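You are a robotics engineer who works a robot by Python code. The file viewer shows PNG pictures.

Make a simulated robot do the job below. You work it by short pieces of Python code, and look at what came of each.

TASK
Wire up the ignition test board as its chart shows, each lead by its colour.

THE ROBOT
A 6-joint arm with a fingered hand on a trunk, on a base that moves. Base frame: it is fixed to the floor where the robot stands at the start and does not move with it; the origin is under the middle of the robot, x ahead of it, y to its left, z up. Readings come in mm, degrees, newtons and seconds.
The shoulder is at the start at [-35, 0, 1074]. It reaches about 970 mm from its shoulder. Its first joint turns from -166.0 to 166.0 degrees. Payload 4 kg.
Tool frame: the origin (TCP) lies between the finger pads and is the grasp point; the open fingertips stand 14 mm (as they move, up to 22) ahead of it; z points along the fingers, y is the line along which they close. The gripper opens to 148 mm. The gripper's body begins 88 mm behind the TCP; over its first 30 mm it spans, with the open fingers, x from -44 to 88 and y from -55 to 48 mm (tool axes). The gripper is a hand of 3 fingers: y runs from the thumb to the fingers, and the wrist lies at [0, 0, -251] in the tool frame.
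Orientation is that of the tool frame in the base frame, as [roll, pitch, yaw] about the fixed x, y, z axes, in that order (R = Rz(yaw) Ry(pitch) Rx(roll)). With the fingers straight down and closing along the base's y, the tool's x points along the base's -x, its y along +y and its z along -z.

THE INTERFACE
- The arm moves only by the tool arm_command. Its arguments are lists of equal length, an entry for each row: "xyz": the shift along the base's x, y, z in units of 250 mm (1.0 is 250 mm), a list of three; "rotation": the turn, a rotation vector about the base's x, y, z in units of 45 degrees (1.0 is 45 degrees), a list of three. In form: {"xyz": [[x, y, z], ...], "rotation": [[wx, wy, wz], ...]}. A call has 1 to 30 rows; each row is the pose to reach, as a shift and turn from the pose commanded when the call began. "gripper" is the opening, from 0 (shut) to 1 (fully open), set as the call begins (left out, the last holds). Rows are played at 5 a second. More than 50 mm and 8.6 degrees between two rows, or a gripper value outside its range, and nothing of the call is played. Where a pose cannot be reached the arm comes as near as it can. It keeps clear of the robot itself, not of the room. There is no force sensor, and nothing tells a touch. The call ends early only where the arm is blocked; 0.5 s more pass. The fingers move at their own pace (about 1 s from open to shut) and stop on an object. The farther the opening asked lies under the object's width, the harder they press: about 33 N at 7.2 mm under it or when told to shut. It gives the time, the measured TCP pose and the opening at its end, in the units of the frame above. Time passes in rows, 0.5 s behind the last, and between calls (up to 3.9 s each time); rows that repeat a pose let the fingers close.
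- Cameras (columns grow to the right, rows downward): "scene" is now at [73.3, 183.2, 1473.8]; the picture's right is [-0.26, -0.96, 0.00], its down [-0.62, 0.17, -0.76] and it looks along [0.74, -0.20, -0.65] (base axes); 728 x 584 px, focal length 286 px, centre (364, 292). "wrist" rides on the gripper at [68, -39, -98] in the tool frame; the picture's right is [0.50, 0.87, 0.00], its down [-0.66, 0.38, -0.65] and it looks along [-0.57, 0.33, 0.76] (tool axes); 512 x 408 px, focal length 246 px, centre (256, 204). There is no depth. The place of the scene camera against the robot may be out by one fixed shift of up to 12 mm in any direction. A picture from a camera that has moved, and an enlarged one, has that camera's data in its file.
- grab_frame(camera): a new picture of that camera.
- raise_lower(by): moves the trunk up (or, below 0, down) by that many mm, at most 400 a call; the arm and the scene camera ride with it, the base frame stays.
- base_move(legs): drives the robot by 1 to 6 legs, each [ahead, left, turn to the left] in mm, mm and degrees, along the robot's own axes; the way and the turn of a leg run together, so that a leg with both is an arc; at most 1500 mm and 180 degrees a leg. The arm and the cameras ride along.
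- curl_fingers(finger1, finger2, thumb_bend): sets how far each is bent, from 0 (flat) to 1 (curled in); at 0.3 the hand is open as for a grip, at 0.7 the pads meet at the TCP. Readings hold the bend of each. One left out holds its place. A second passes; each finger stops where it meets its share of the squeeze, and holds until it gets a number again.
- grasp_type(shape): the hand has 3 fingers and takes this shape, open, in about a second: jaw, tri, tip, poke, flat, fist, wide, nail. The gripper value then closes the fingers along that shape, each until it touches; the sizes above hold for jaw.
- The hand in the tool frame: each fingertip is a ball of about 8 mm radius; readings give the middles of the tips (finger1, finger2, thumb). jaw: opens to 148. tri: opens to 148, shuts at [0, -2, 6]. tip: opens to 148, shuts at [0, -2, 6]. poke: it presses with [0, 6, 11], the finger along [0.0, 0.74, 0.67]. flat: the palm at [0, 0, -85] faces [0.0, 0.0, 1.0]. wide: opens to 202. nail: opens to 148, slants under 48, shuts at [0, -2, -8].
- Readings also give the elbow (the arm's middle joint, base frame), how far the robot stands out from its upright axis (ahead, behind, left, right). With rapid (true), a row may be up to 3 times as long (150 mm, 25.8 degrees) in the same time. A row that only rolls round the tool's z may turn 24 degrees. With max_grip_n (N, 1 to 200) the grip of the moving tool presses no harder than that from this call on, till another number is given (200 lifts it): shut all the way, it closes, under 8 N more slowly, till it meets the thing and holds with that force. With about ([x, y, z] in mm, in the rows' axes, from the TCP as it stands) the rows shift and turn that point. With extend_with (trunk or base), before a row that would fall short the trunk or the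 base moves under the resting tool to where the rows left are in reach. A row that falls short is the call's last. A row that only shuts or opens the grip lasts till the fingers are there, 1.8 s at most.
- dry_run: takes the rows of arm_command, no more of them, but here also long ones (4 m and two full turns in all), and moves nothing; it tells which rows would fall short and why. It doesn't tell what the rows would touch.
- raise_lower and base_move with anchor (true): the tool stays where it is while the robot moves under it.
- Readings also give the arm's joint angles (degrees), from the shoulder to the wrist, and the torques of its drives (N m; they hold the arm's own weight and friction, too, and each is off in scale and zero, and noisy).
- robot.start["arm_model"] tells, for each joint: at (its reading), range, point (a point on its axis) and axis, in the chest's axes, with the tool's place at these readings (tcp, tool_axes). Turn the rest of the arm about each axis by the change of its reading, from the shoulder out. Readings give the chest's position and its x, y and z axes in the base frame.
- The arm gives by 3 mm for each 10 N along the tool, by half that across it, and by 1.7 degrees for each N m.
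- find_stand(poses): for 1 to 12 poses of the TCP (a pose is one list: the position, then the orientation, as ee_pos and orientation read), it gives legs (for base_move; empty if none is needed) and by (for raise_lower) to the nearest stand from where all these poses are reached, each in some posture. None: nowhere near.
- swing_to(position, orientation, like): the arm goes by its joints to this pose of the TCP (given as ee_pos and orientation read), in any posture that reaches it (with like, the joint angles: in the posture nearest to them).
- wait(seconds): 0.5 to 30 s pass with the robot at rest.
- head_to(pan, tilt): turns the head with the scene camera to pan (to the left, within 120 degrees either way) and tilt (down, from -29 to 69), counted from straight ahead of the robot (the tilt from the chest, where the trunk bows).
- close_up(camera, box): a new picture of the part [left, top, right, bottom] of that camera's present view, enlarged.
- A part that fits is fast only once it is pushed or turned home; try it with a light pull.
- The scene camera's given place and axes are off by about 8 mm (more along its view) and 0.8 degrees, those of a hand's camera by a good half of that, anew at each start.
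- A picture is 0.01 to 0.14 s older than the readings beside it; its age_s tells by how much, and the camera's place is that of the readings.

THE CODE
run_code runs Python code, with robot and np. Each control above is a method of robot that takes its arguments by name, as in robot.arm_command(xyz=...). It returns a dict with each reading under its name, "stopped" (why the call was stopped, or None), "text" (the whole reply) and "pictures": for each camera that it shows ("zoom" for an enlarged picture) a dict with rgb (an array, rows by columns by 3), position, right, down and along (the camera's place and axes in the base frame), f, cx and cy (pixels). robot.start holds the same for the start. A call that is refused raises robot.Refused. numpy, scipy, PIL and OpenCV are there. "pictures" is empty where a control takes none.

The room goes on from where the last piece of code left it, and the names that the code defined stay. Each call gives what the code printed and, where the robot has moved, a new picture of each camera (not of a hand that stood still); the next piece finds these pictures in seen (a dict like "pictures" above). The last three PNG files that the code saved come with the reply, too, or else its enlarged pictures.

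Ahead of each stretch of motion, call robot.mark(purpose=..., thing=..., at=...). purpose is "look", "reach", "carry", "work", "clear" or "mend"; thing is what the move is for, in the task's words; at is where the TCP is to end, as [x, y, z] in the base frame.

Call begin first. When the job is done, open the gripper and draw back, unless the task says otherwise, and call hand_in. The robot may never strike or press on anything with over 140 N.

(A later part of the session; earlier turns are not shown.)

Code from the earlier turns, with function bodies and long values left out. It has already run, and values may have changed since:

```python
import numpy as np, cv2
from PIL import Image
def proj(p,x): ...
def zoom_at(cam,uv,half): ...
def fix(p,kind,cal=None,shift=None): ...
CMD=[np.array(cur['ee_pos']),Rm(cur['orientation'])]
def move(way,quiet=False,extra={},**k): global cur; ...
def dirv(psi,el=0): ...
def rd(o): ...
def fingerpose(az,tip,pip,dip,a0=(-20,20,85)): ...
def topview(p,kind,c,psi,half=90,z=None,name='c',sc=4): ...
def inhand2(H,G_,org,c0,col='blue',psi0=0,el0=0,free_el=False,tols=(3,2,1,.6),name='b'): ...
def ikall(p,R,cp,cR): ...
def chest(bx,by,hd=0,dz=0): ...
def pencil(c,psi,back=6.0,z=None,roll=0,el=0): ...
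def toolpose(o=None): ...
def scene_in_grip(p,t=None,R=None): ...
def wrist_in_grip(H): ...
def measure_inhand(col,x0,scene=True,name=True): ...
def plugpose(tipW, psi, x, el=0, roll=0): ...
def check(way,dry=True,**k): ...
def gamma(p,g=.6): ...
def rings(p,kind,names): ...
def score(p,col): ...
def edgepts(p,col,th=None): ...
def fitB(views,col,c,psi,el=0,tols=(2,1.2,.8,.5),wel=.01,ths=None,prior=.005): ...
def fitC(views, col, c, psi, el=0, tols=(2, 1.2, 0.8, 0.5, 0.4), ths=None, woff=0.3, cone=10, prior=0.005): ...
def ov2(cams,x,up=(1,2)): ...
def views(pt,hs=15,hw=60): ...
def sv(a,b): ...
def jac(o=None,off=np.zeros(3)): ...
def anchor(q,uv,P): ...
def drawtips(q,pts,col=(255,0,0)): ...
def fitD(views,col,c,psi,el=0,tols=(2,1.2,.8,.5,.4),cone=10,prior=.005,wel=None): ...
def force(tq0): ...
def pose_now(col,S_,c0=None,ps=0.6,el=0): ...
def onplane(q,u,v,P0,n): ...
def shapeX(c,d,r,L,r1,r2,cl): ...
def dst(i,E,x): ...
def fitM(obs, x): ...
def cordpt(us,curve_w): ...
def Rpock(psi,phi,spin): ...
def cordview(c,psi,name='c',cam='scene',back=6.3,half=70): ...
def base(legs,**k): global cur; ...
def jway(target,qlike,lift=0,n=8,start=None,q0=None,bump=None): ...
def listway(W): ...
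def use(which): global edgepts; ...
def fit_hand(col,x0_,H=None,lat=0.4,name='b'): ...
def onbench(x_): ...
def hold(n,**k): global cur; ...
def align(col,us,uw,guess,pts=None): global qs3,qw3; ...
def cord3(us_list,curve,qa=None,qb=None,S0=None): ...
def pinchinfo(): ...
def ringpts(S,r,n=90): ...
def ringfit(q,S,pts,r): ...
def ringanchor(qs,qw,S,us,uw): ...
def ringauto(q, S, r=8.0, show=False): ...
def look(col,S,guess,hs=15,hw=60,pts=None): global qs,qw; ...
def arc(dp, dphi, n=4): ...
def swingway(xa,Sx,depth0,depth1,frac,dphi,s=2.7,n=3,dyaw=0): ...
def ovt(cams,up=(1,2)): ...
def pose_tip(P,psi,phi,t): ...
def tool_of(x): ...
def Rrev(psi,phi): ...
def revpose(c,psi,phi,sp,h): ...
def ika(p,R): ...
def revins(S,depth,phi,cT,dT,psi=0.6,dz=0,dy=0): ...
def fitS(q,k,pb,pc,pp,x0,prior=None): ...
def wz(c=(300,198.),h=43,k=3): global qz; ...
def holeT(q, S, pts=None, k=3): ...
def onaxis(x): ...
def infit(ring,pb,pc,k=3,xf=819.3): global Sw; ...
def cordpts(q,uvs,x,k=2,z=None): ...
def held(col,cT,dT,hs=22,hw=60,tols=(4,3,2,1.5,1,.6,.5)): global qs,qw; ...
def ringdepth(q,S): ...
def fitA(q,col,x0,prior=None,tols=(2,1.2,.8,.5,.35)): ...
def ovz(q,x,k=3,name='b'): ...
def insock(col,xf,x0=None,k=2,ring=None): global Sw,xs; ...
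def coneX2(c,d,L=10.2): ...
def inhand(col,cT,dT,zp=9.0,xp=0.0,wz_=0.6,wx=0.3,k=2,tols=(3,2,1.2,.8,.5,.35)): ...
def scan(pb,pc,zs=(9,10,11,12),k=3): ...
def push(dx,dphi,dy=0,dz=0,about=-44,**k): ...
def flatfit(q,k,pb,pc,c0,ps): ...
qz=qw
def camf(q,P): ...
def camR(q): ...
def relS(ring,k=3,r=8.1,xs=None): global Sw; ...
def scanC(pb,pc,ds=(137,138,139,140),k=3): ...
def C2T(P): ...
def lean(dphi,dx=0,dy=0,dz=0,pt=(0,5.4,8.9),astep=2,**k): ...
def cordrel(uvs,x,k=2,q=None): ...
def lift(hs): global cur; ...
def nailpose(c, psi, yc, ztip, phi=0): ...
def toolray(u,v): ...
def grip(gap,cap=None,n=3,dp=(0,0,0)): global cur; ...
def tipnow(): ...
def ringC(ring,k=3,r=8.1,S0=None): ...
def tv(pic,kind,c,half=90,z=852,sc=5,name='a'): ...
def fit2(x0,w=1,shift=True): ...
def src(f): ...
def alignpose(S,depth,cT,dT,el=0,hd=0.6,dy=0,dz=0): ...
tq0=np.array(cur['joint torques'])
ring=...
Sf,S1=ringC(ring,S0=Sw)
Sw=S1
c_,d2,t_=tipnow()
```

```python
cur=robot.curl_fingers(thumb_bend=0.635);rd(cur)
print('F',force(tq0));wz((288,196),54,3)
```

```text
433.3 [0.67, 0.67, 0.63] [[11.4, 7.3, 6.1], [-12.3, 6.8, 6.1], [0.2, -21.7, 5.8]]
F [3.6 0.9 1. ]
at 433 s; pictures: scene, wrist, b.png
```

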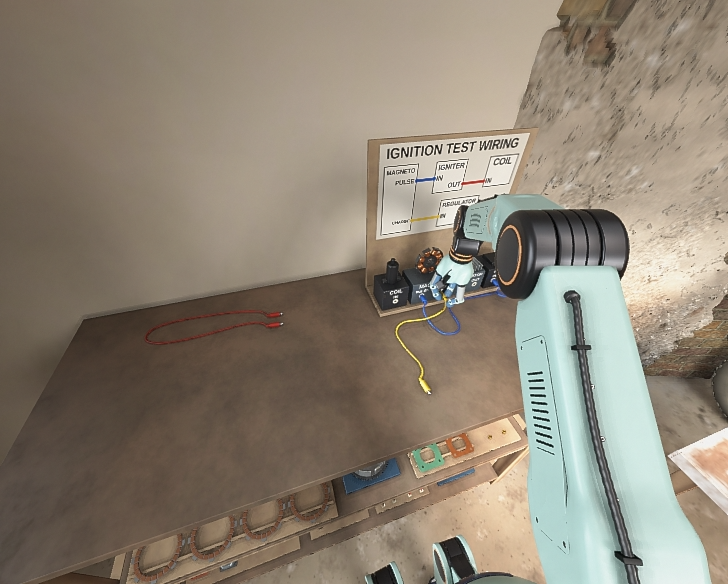

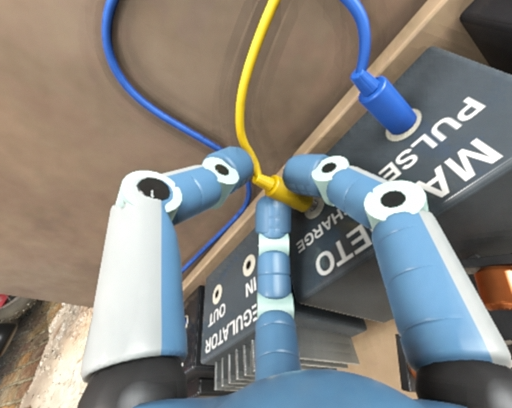

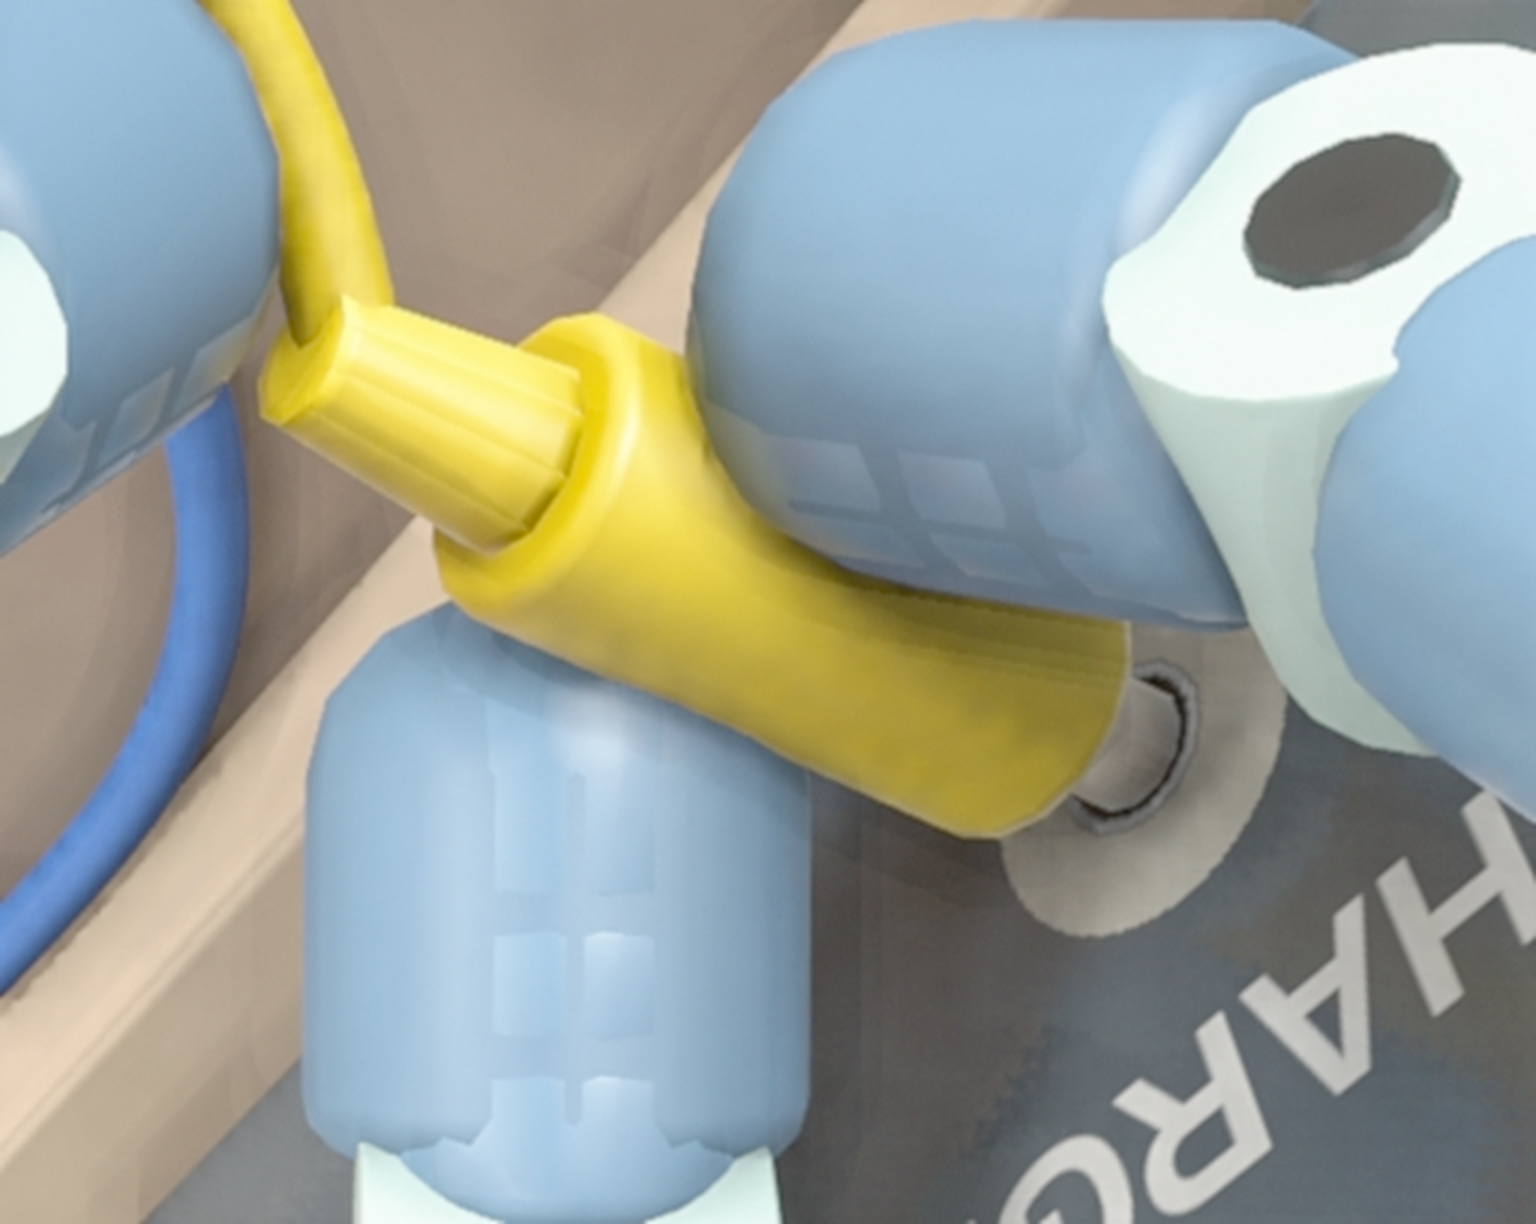

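```python
o=move([(CMD[0]+[4,0,0],CMD[1])],step=1.4)
print('F',force(tq0));wz((288,196),54,3)
```

```text
t 434.3 pos [790.0, -275.5, 898.8] err [-3.74 -0.54 -0.06] aerr [-0.1   0.05 -0.09] 
 q [22.4, 43.3, 0.0, 65.0, 7.3, 57.6, -29.5] tips [[11.4, 6.1, 5.9], [-12.3, 6.8, 6.1], [0.2, -21.7, 5.8]] [0.67, 0.67, 0.63] base [200.4, -43.6, 0.4] chest [135.3, -43.2, 1080.0]
F [7.1 1.7 0.6]
at 434 s; pictures: scene, wrist, b.png
```

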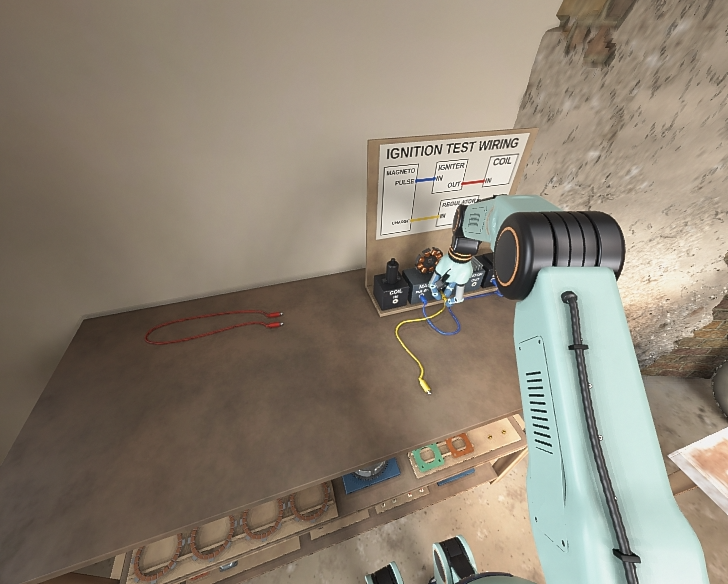

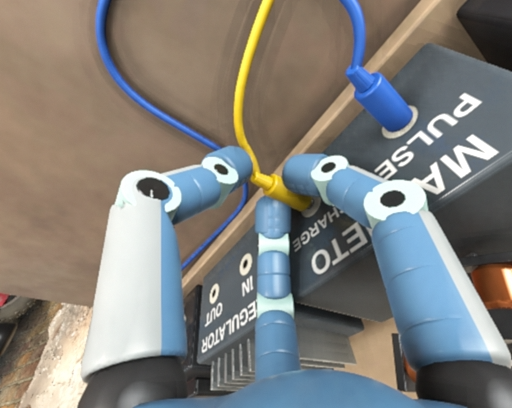

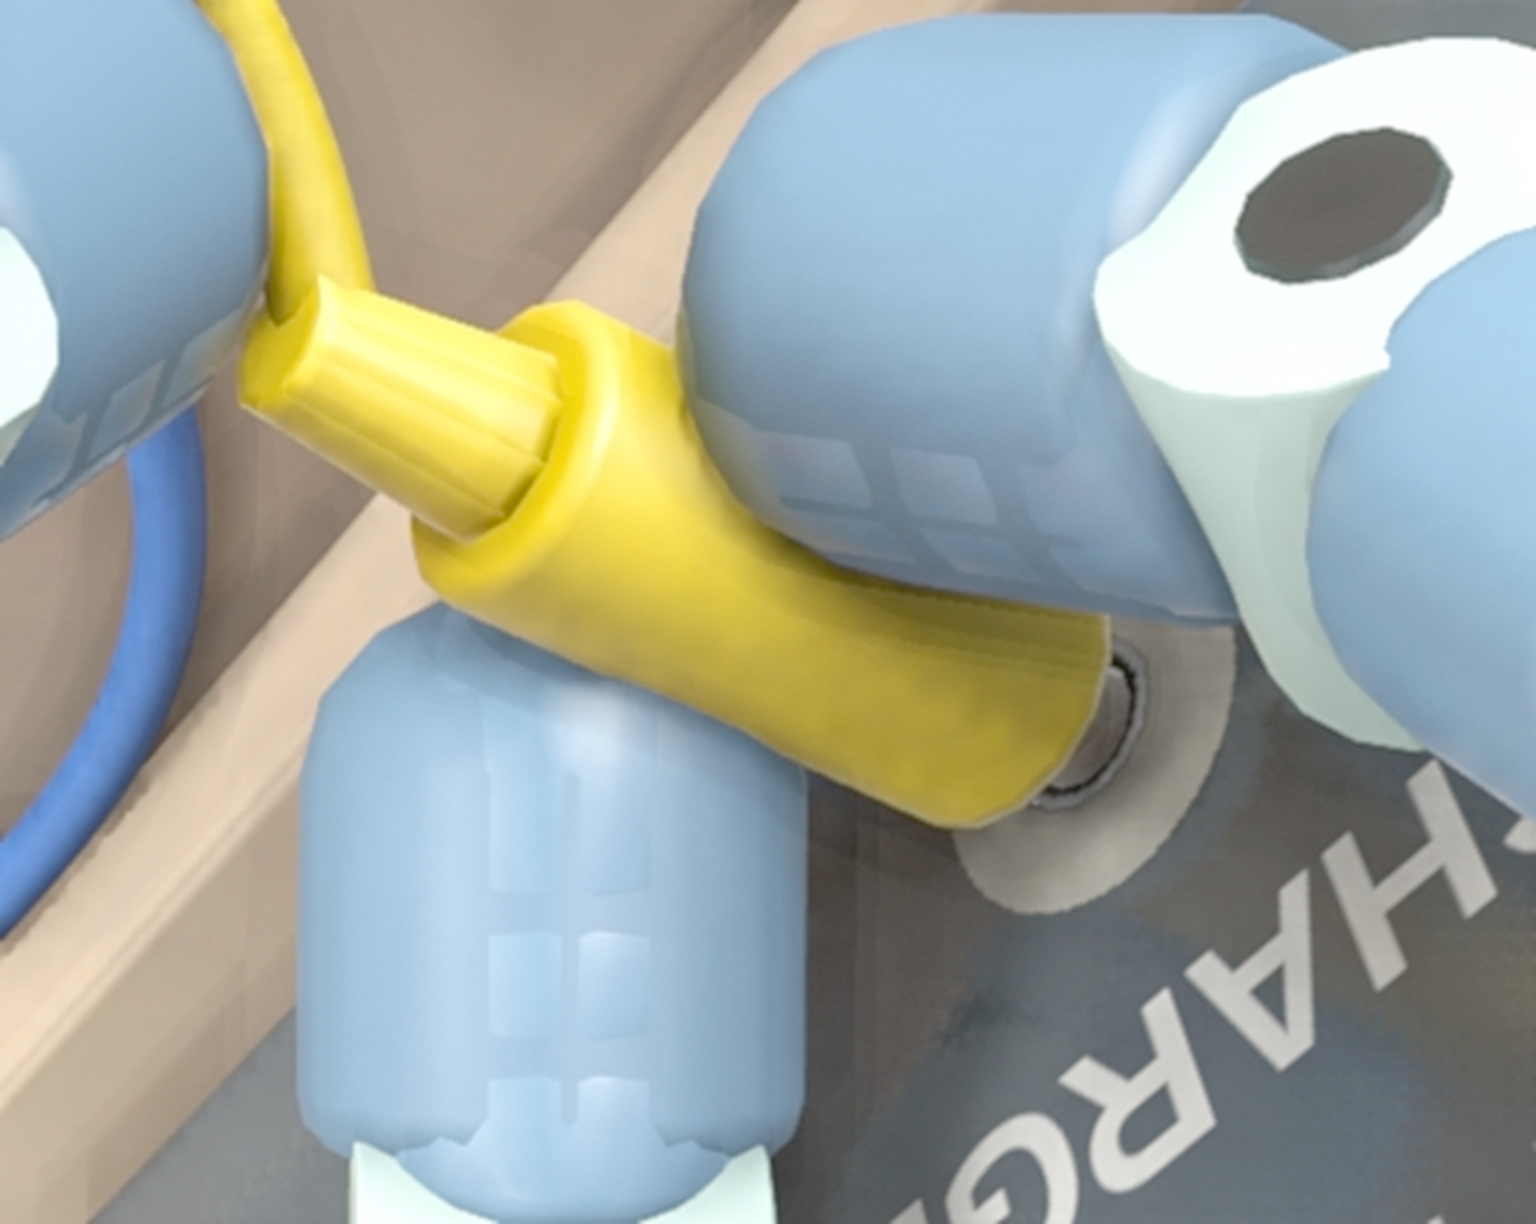

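```python
o=move([(CMD[0]+[6.5,0,0],CMD[1])],step=1.6)
print('F',force(tq0));wz((288,196),54,3)
```

```text
t 436.0 pos [795.7, -277.0, 899.4] err [-4.54 -2.04  0.54] aerr [-0.09 -0.15 -0.29] 
 q [22.2, 44.0, 0.0, 63.6, 7.3, 58.1, -29.1] tips [[11.6, 6.0, 5.9], [-13.7, 3.4, 7.3], [-0.6, -23.4, 7.8]] [0.67, 0.67, 0.63] base [200.4, -43.6, 0.4] chest [136.1, -41.9, 1078.3]
F [10.9 -0.3  2.3]
at 436 s; pictures: scene, wrist, b.png
```

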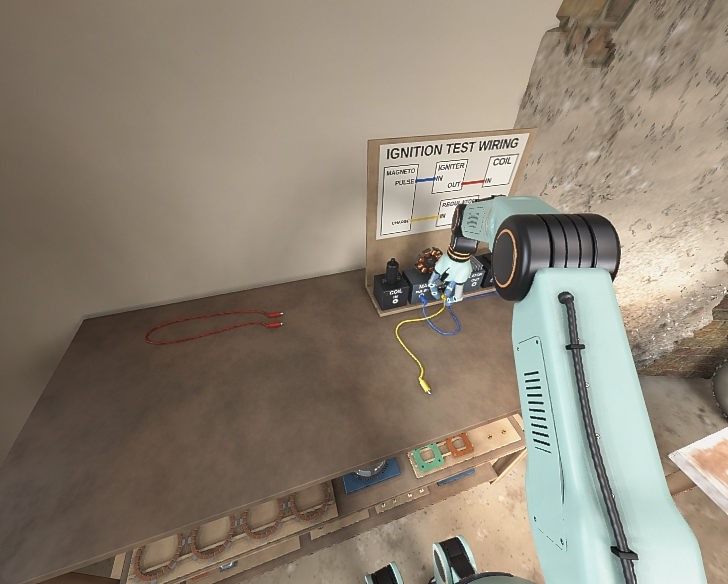

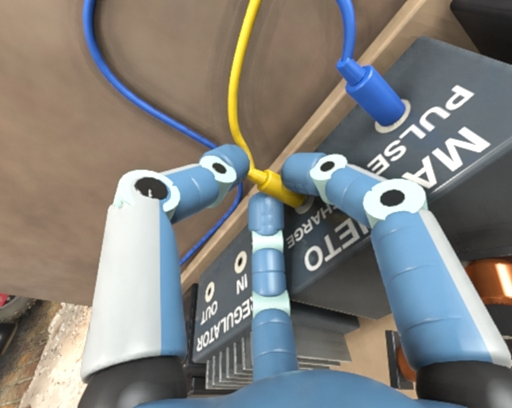

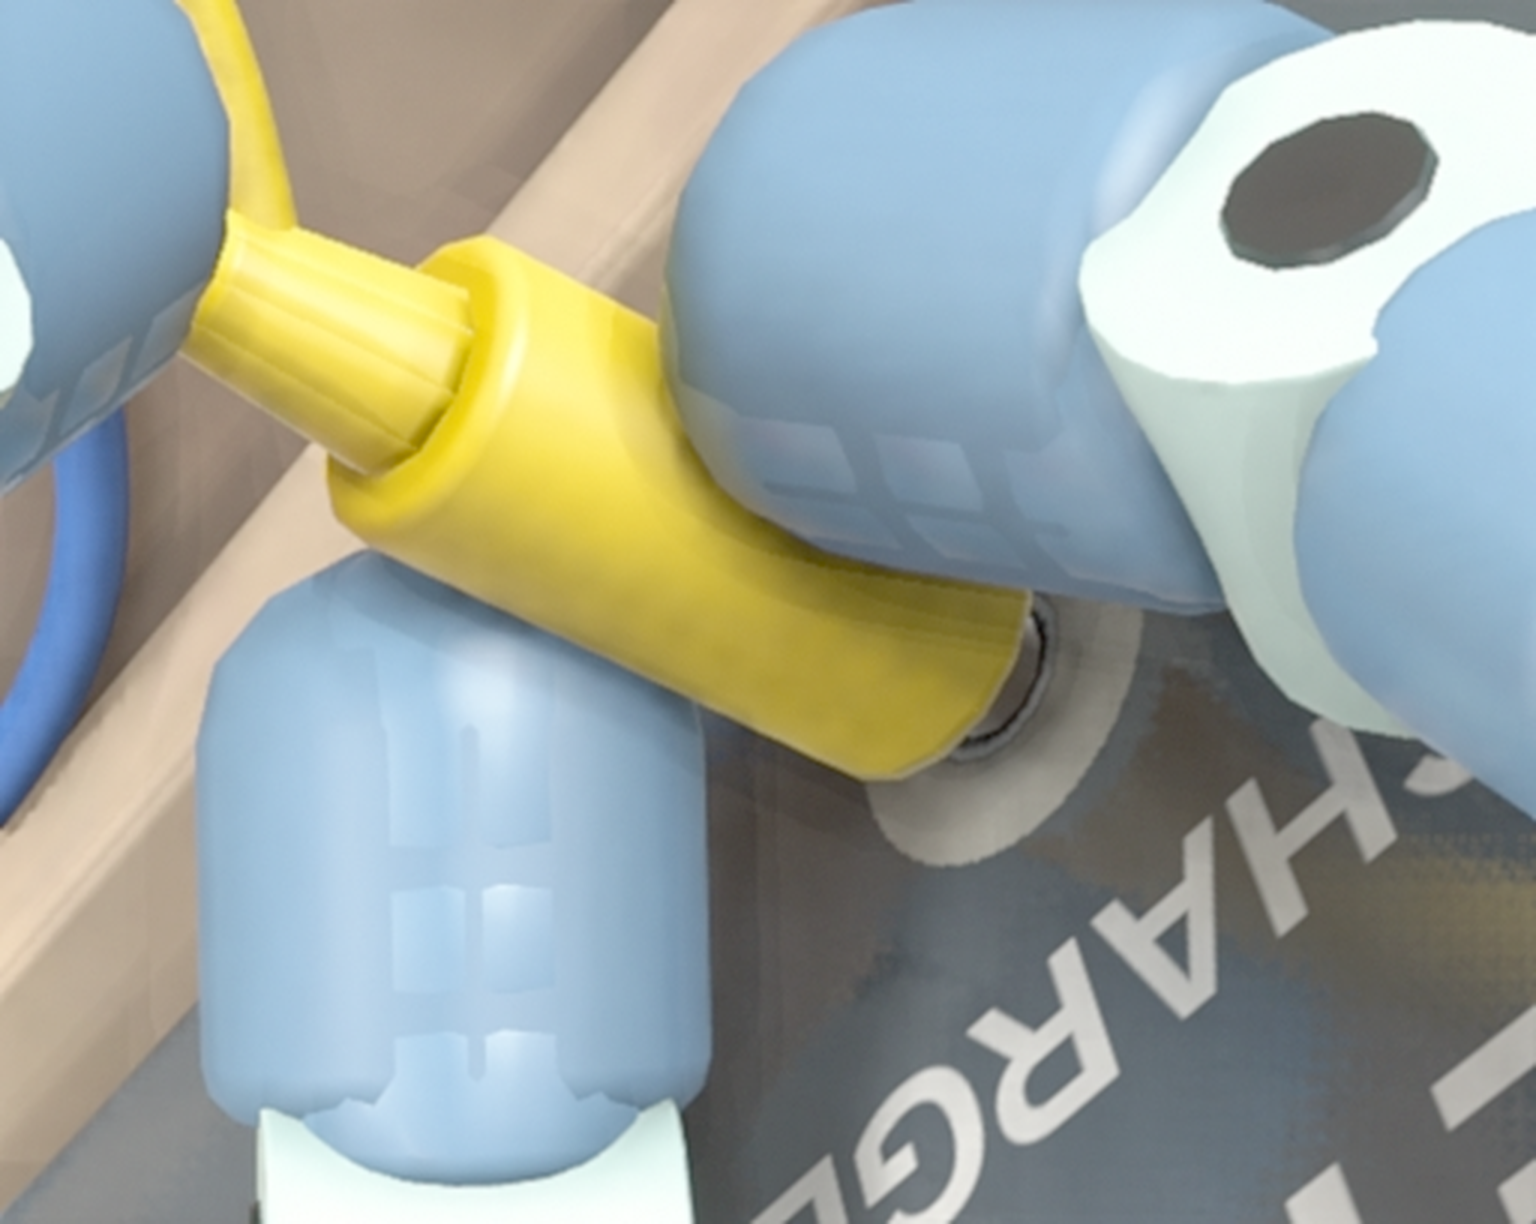

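```python
o=move([(CMD[0]+[-2.5,0,0],CMD[1])],step=3);print('F',force(tq0))
cur=robot.curl_fingers(thumb_bend=0.675);rd(cur)
print(cur['ee_pos'],'F',force(tq0));wz((288,196),54,3)
```

```text
t 436.7 pos [795.9, -277.1, 899.5] err [-1.84 -2.14  0.64] aerr [-0.08 -0.35 -0.39] 
 q [22.3, 43.7, 0.0, 64.0, 7.5, 57.7, -29.3] tips [[11.2, 6.0, 7.4], [-13.7, 3.4, 7.3], [0.3, -23.2, 6.6]] [0.67, 0.67, 0.63] base [200.6, -43.6, 0.4] chest [135.4, -42.5, 1078.6]
F [6.  1.2 0.4]
437.6 [0.68, 0.67, 0.66] [[10.3, 6.0, 6.0], [-13.4, 4.4, 7.0], [0.0, -20.6, 9.3]]
[794.9, -275.1, 900.7] F [ 8.3 -1.2  1.2]
at 438 s; pictures: scene, wrist, b.png
```

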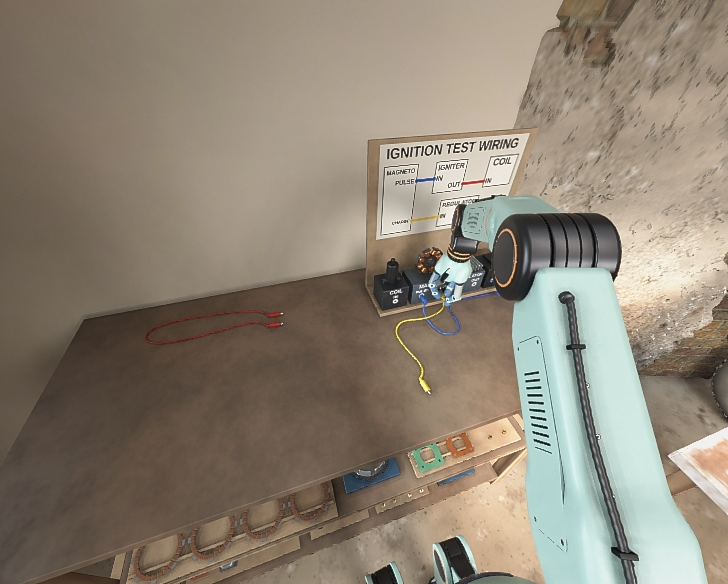

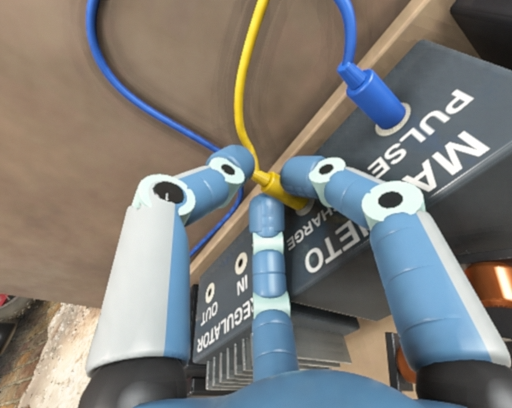

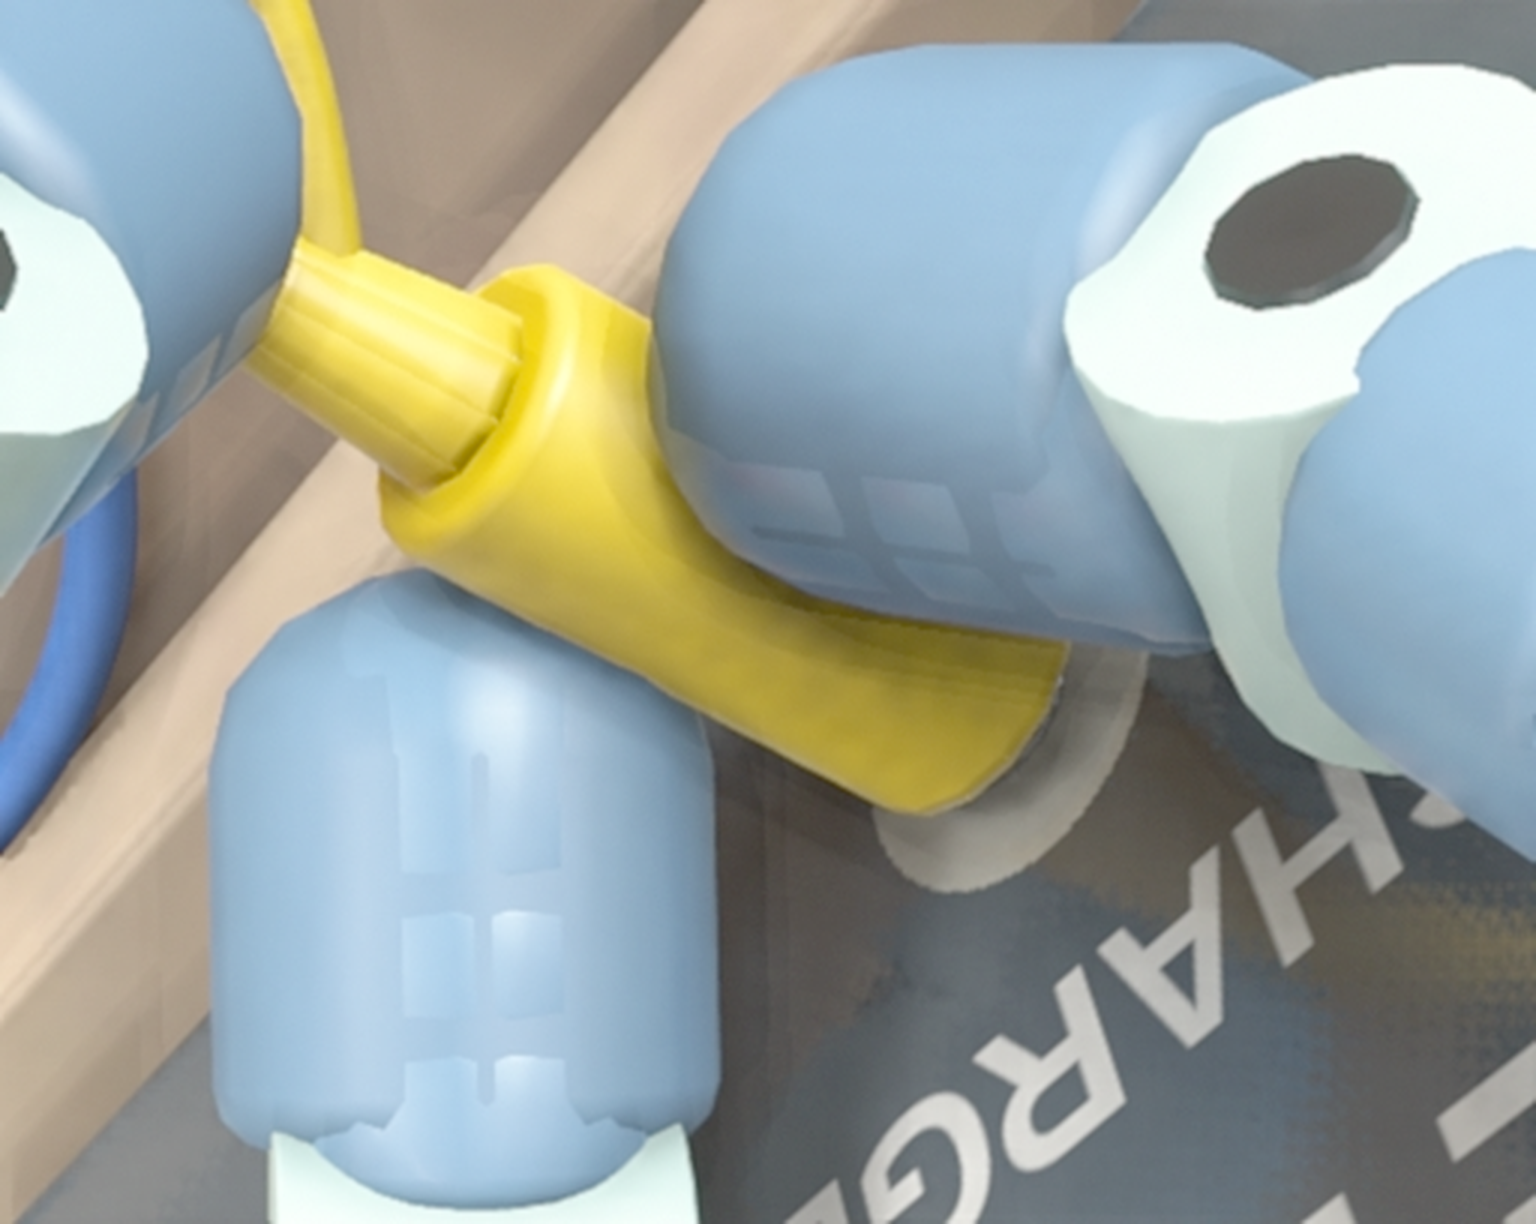

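```python
o=move([(CMD[0]+[0.5,0,0],CMD[1])],step=3,extra={'max_grip_n':28});print('F',force(tq0))
cur=robot.curl_fingers(thumb_bend=0.705);rd(cur)
print(cur['ee_pos'],'F',force(tq0));wz((288,196),54,3)
```

```text
t 442.8 pos [795.2, -275.5, 900.8] err [-3.04 -0.54  1.94] aerr [-0.19 -0.16 -0.19] 
 q [22.2, 43.8, 0.0, 64.0, 7.2, 57.8, -29.1] tips [[12.1, 5.0, 5.8], [-14.1, 2.9, 7.0], [0.0, -20.6, 9.3]] [0.67, 0.67, 0.66] base [200.5, -43.6, 0.4] chest [135.1, -42.3, 1078.6]
F [ 7.9 -0.1  0.3]
443.7 [0.67, 0.66, 0.69] [[11.6, 7.0, 6.4], [-14.5, 4.7, 6.8], [0.2, -16.9, 9.8]]
[792.6, -275.5, 900.6] F [11.1 -0.5  0.8]
at 444 s; pictures: scene, wrist, b.png
```

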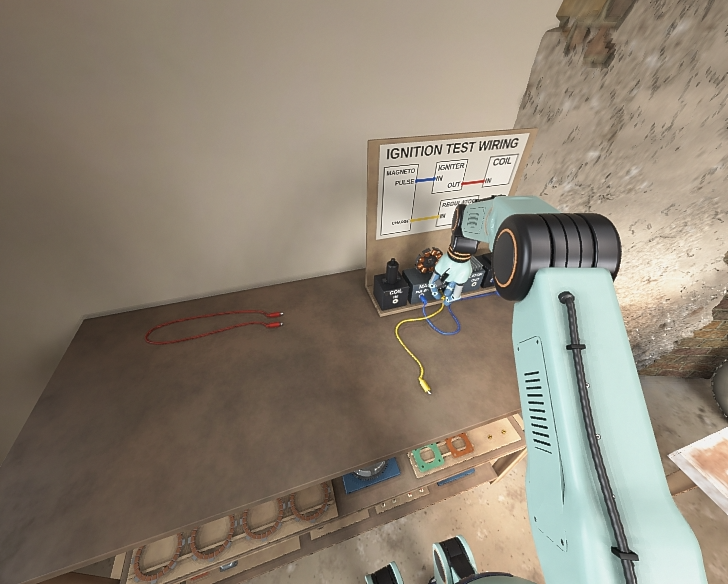

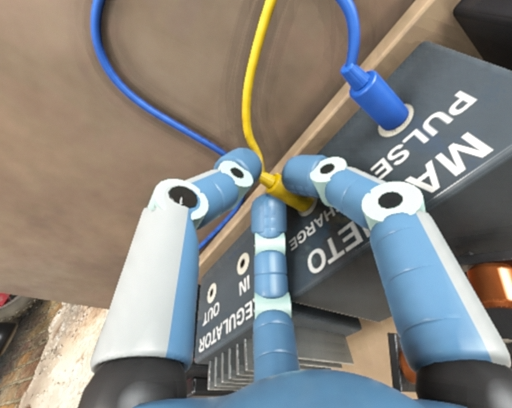

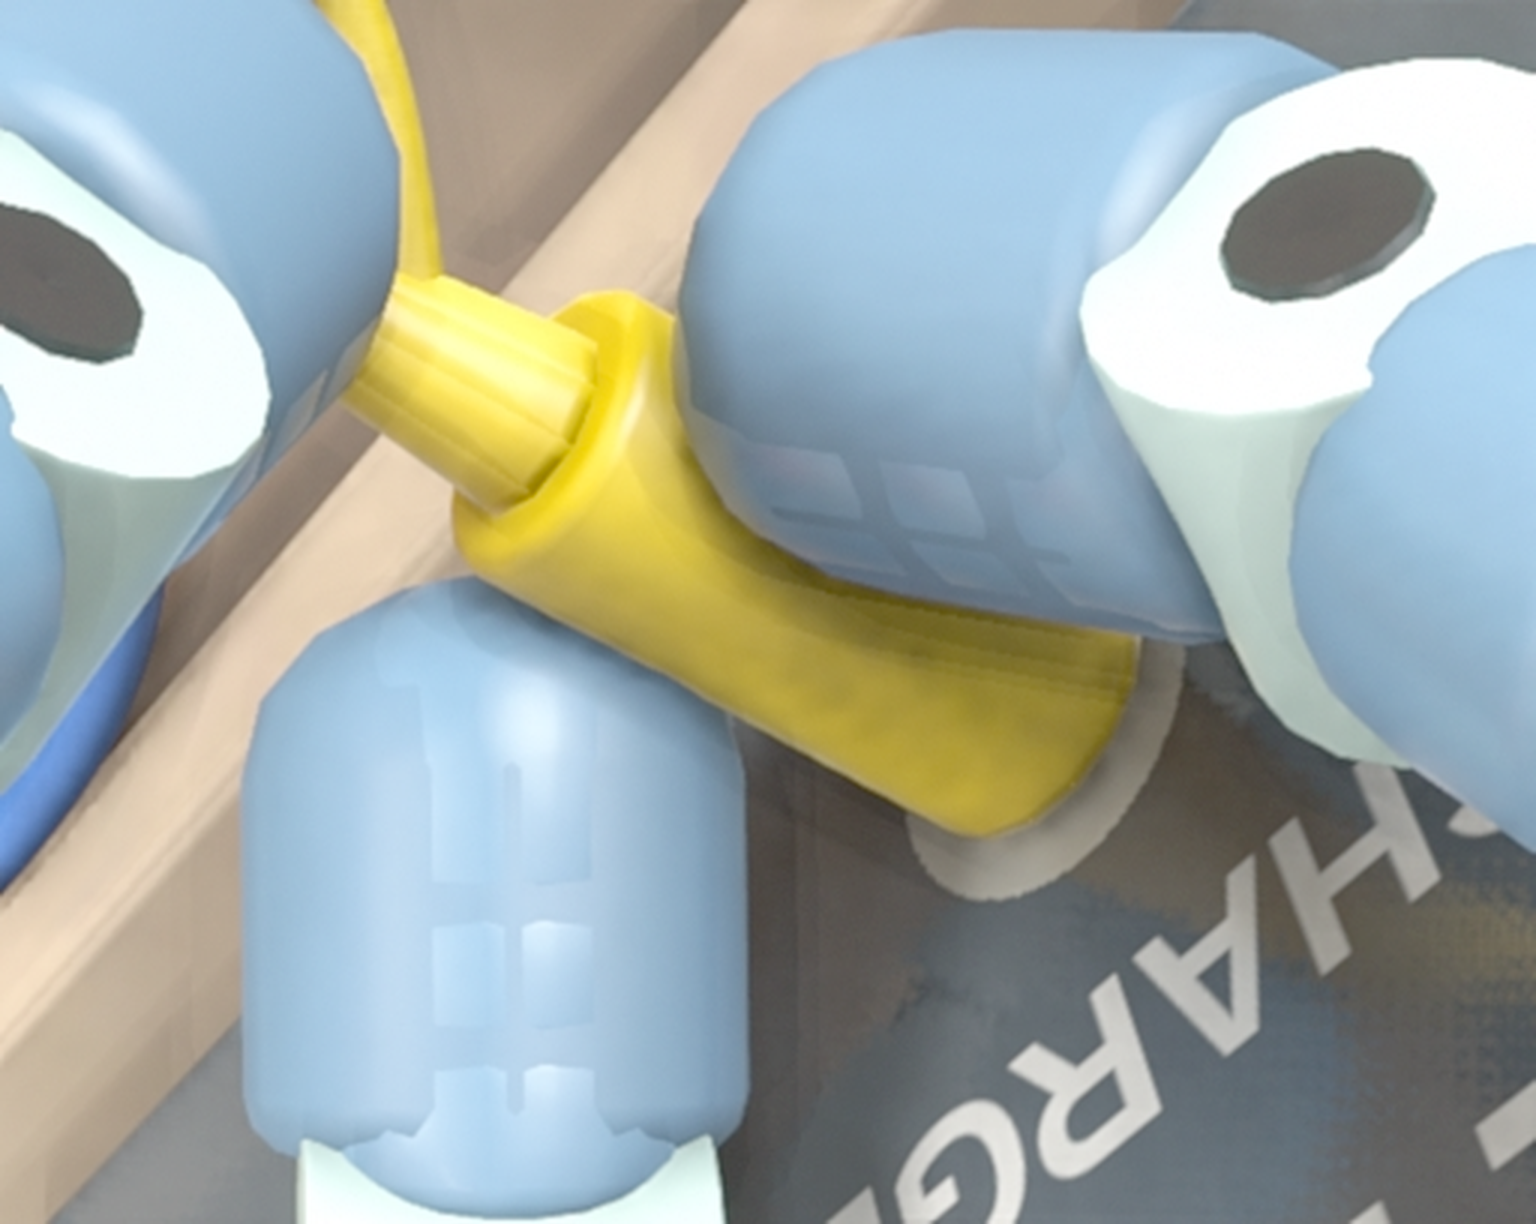

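```python
ring=[(908,815),(915,855),(940,887),(985,900),(1040,888),(1095,845),(1140,785),(1172,715),(1184,655)]
Sf,S1=ringC(ring,S0=np.array([818.7,-273.6,892.5]))
pb=[(452,510),(460,555),(490,582),(600,640),(730,710),(850,775),(950,828),(990,837),(1030,820),(1075,782),(1110,735),(1135,680),(1140,645),(555,316),(590,294),(630,293),(668,316)]
pc=[(440,277),(500,297),(545,313),(350,407),(400,445),(450,483)]
for S_ in (Sf,S1):
    x,fu=fitS(qz,3,pb,pc,[],np.r_[S_-13*dirv(.6),0.6,0],prior=lambda x:((x[:3]+13*dirv(x[3],x[4])-S_)[1:]*2))
    print(x,np.sqrt((fu**2).mean()).round(2),'tip-S',x[:3]+22.2*dirv(x[3],x[4])-S_)
```

```text
ring free [ 819.32 -273.87  892.84] 0.52 cam [ 30.02  -0.36 145.17] | on old depth [ 819.18 -273.75  893.01] cam [ 29.99  -0.38 144.93]
[ 806.61 -273.99  891.06    1.01    7.6 ] 0.13 tip-S [9.29 0.27 1.15]
[ 806.43 -273.84  891.31    0.84    7.21] 0.13 tip-S [9.27 0.23 1.09]
at 444 s; pictures: none, as the robot has not moved
```

```python
robot.mark(purpose='clear',thing='yellow plug in MAGNETO CHARGE',at=[765.,-275.,935.])
o=move([(CMD[0]+[-8,0,0],CMD[1])],step=3,extra={'max_grip_n':20});print('F',force(tq0))
cur=robot.curl_fingers(finger1=0.63,finger2=0.63,thumb_bend=0.55);rd(cur)
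print(cur['ee_pos'],'F',force(tq0));wz((294,196),54,3)
```

```text
t 445.0 pos [786.4, -274.5, 899.4] err [-3.84  0.46  0.54] aerr [-0.1   0.05  0.11] 
 q [22.5, 42.8, 0.0, 66.1, 7.4, 57.0, -29.8] tips [[12.0, 6.8, 7.8], [-14.0, 8.6, 5.7], [0.2, -11.6, 8.8]] [0.66, 0.66, 0.7] base [200.5, -43.6, 0.4] chest [135.2, -41.7, 1078.1]
F [5.8 0.  1.5]
446.3 [0.63, 0.64, 0.56] [[16.5, 9.2, 7.4], [-14.7, 11.4, 6.3], [0.2, -40.1, 8.3]]
[789.1, -275.9, 900.8] F [ 2.   1.  -1.9]
at 446 s; pictures: scene, wrist, b.png
```

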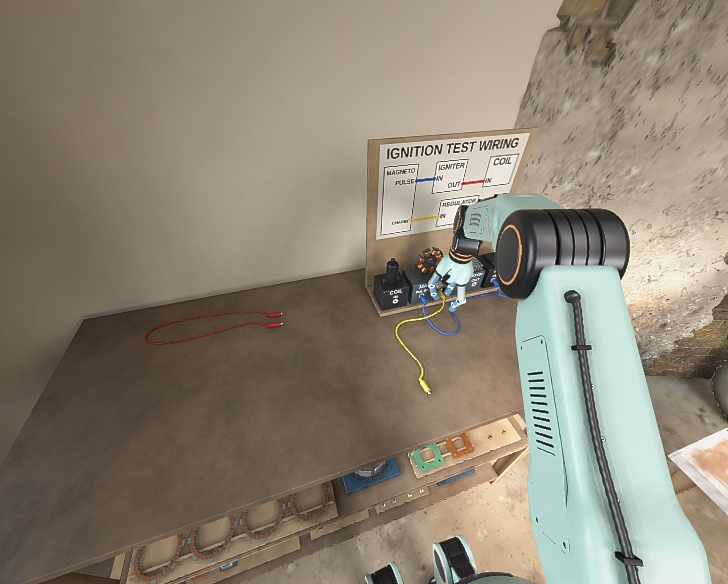

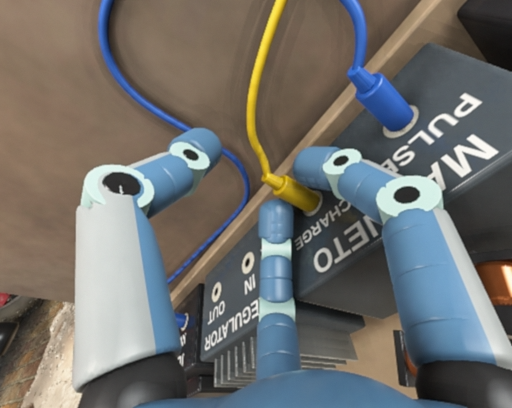

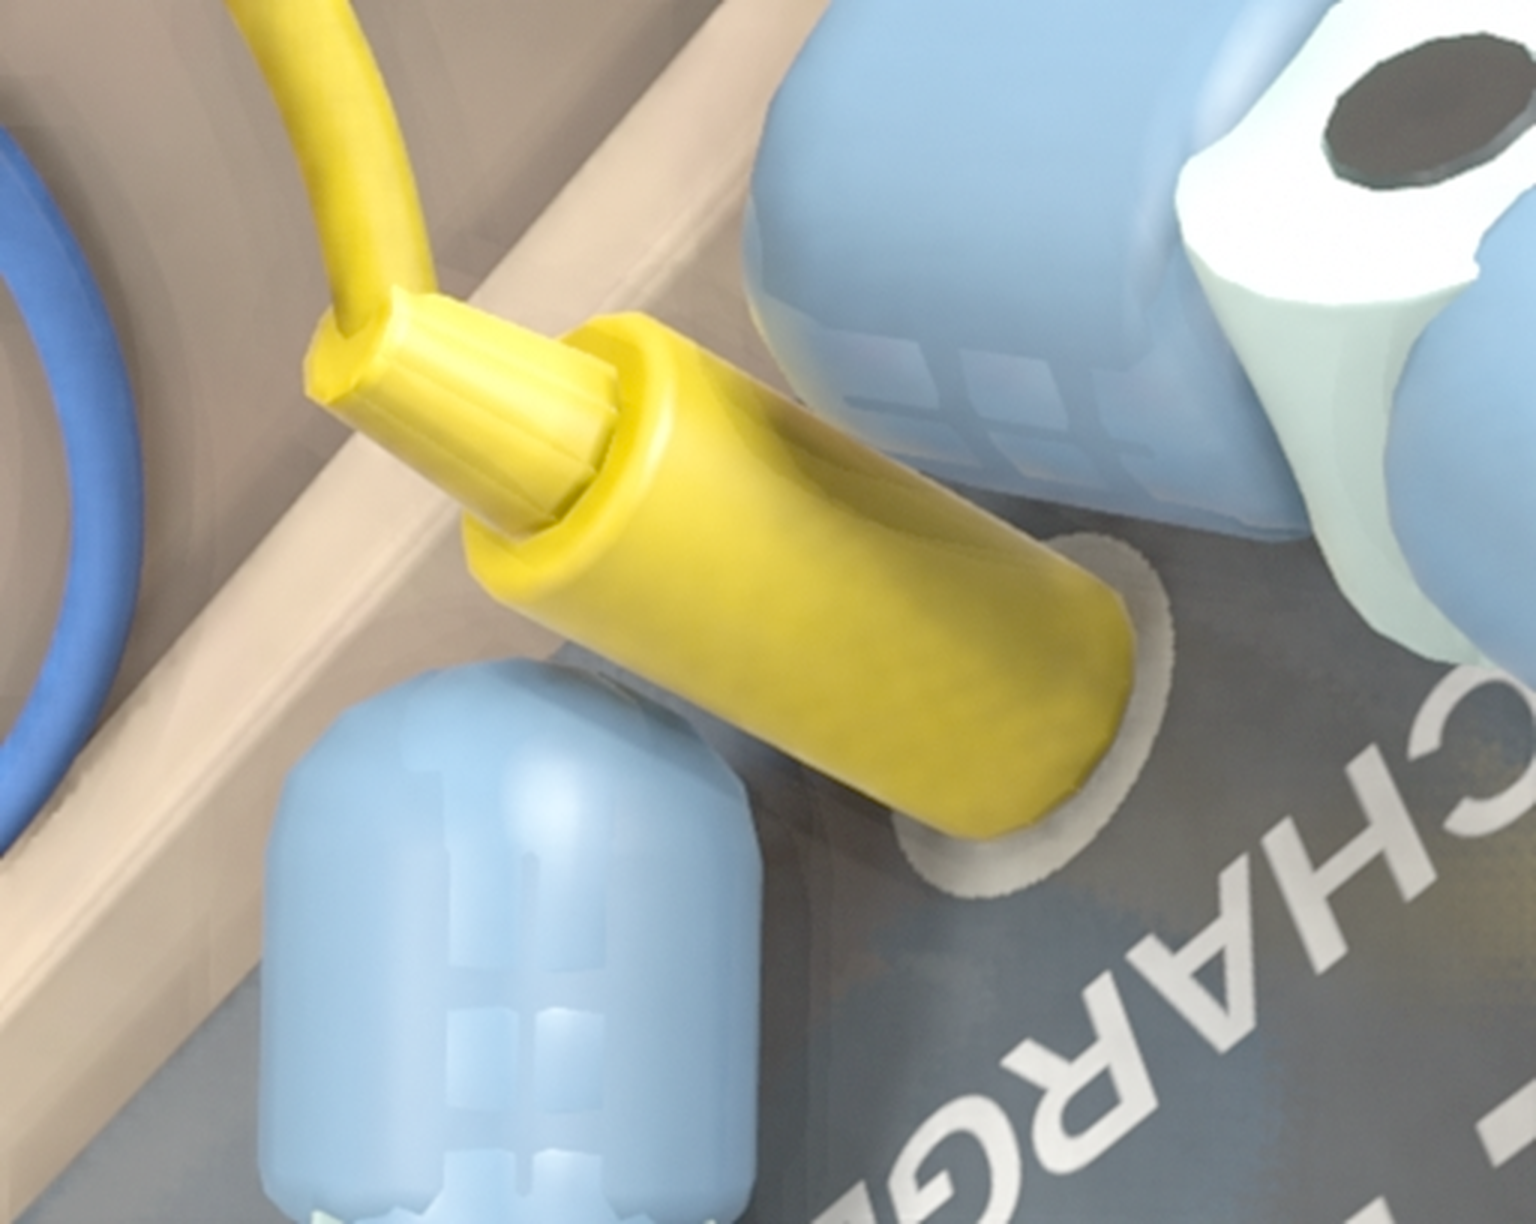

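```python
ring=[(893,822),(905,862),(935,888),(980,899),(1030,887),(1085,845),(1135,775),(1165,700),(1173,630),(1160,575),(1125,541),(1090,533),(1052,541)]
Sf,S1=ringC(ring,S0=np.array([818.7,-273.6,892.5]))
x,e,n=fitD([qz],'yellow',Sf-13*dirv(.6),0.6,0);print(x,e,'tip-S',x[:3]+22.2*dirv(x[3],x[4])-Sf)
pic=robot.grab_frame(camera='scene')['pictures']['scene'];q=fix(pic,'scene')
z=zoom_at('scene',proj(q,np.array([680,-200,852.])),85);tv(z,'scene',(680,-200),half=160,sc=3,name='a')
qs=fix(zoom_at('scene',proj(q,np.array([565,-108,856.])),20),'scene');Image.fromarray(gamma(qs)).resize((1456,1168),Image.LANCZOS).save('b.png')
xb,e,n=fitD([qs],'yellow',np.array([565,-108,855.7]),-172,0,tols=(8,5,3,1.5,.8),prior=np.array([.005,.005,5,.005,1]));print(xb,e,n)
```

```text
ring free [ 817.78 -272.85  892.41] 0.68 cam [ 32.99  -0.49 145.06] | on old depth [ 818.28 -273.18  891.87] cam [ 33.17  -0.49 145.85]
[ 807.   -273.77  889.49   -0.49    3.43] 0.09 tip-S [11.38 -1.1  -1.6 ]
[ 562.72 -107.09  855.7  -172.71   -0.79] 0.25 [271]
at 446 s; pictures: a.png, b.png
```

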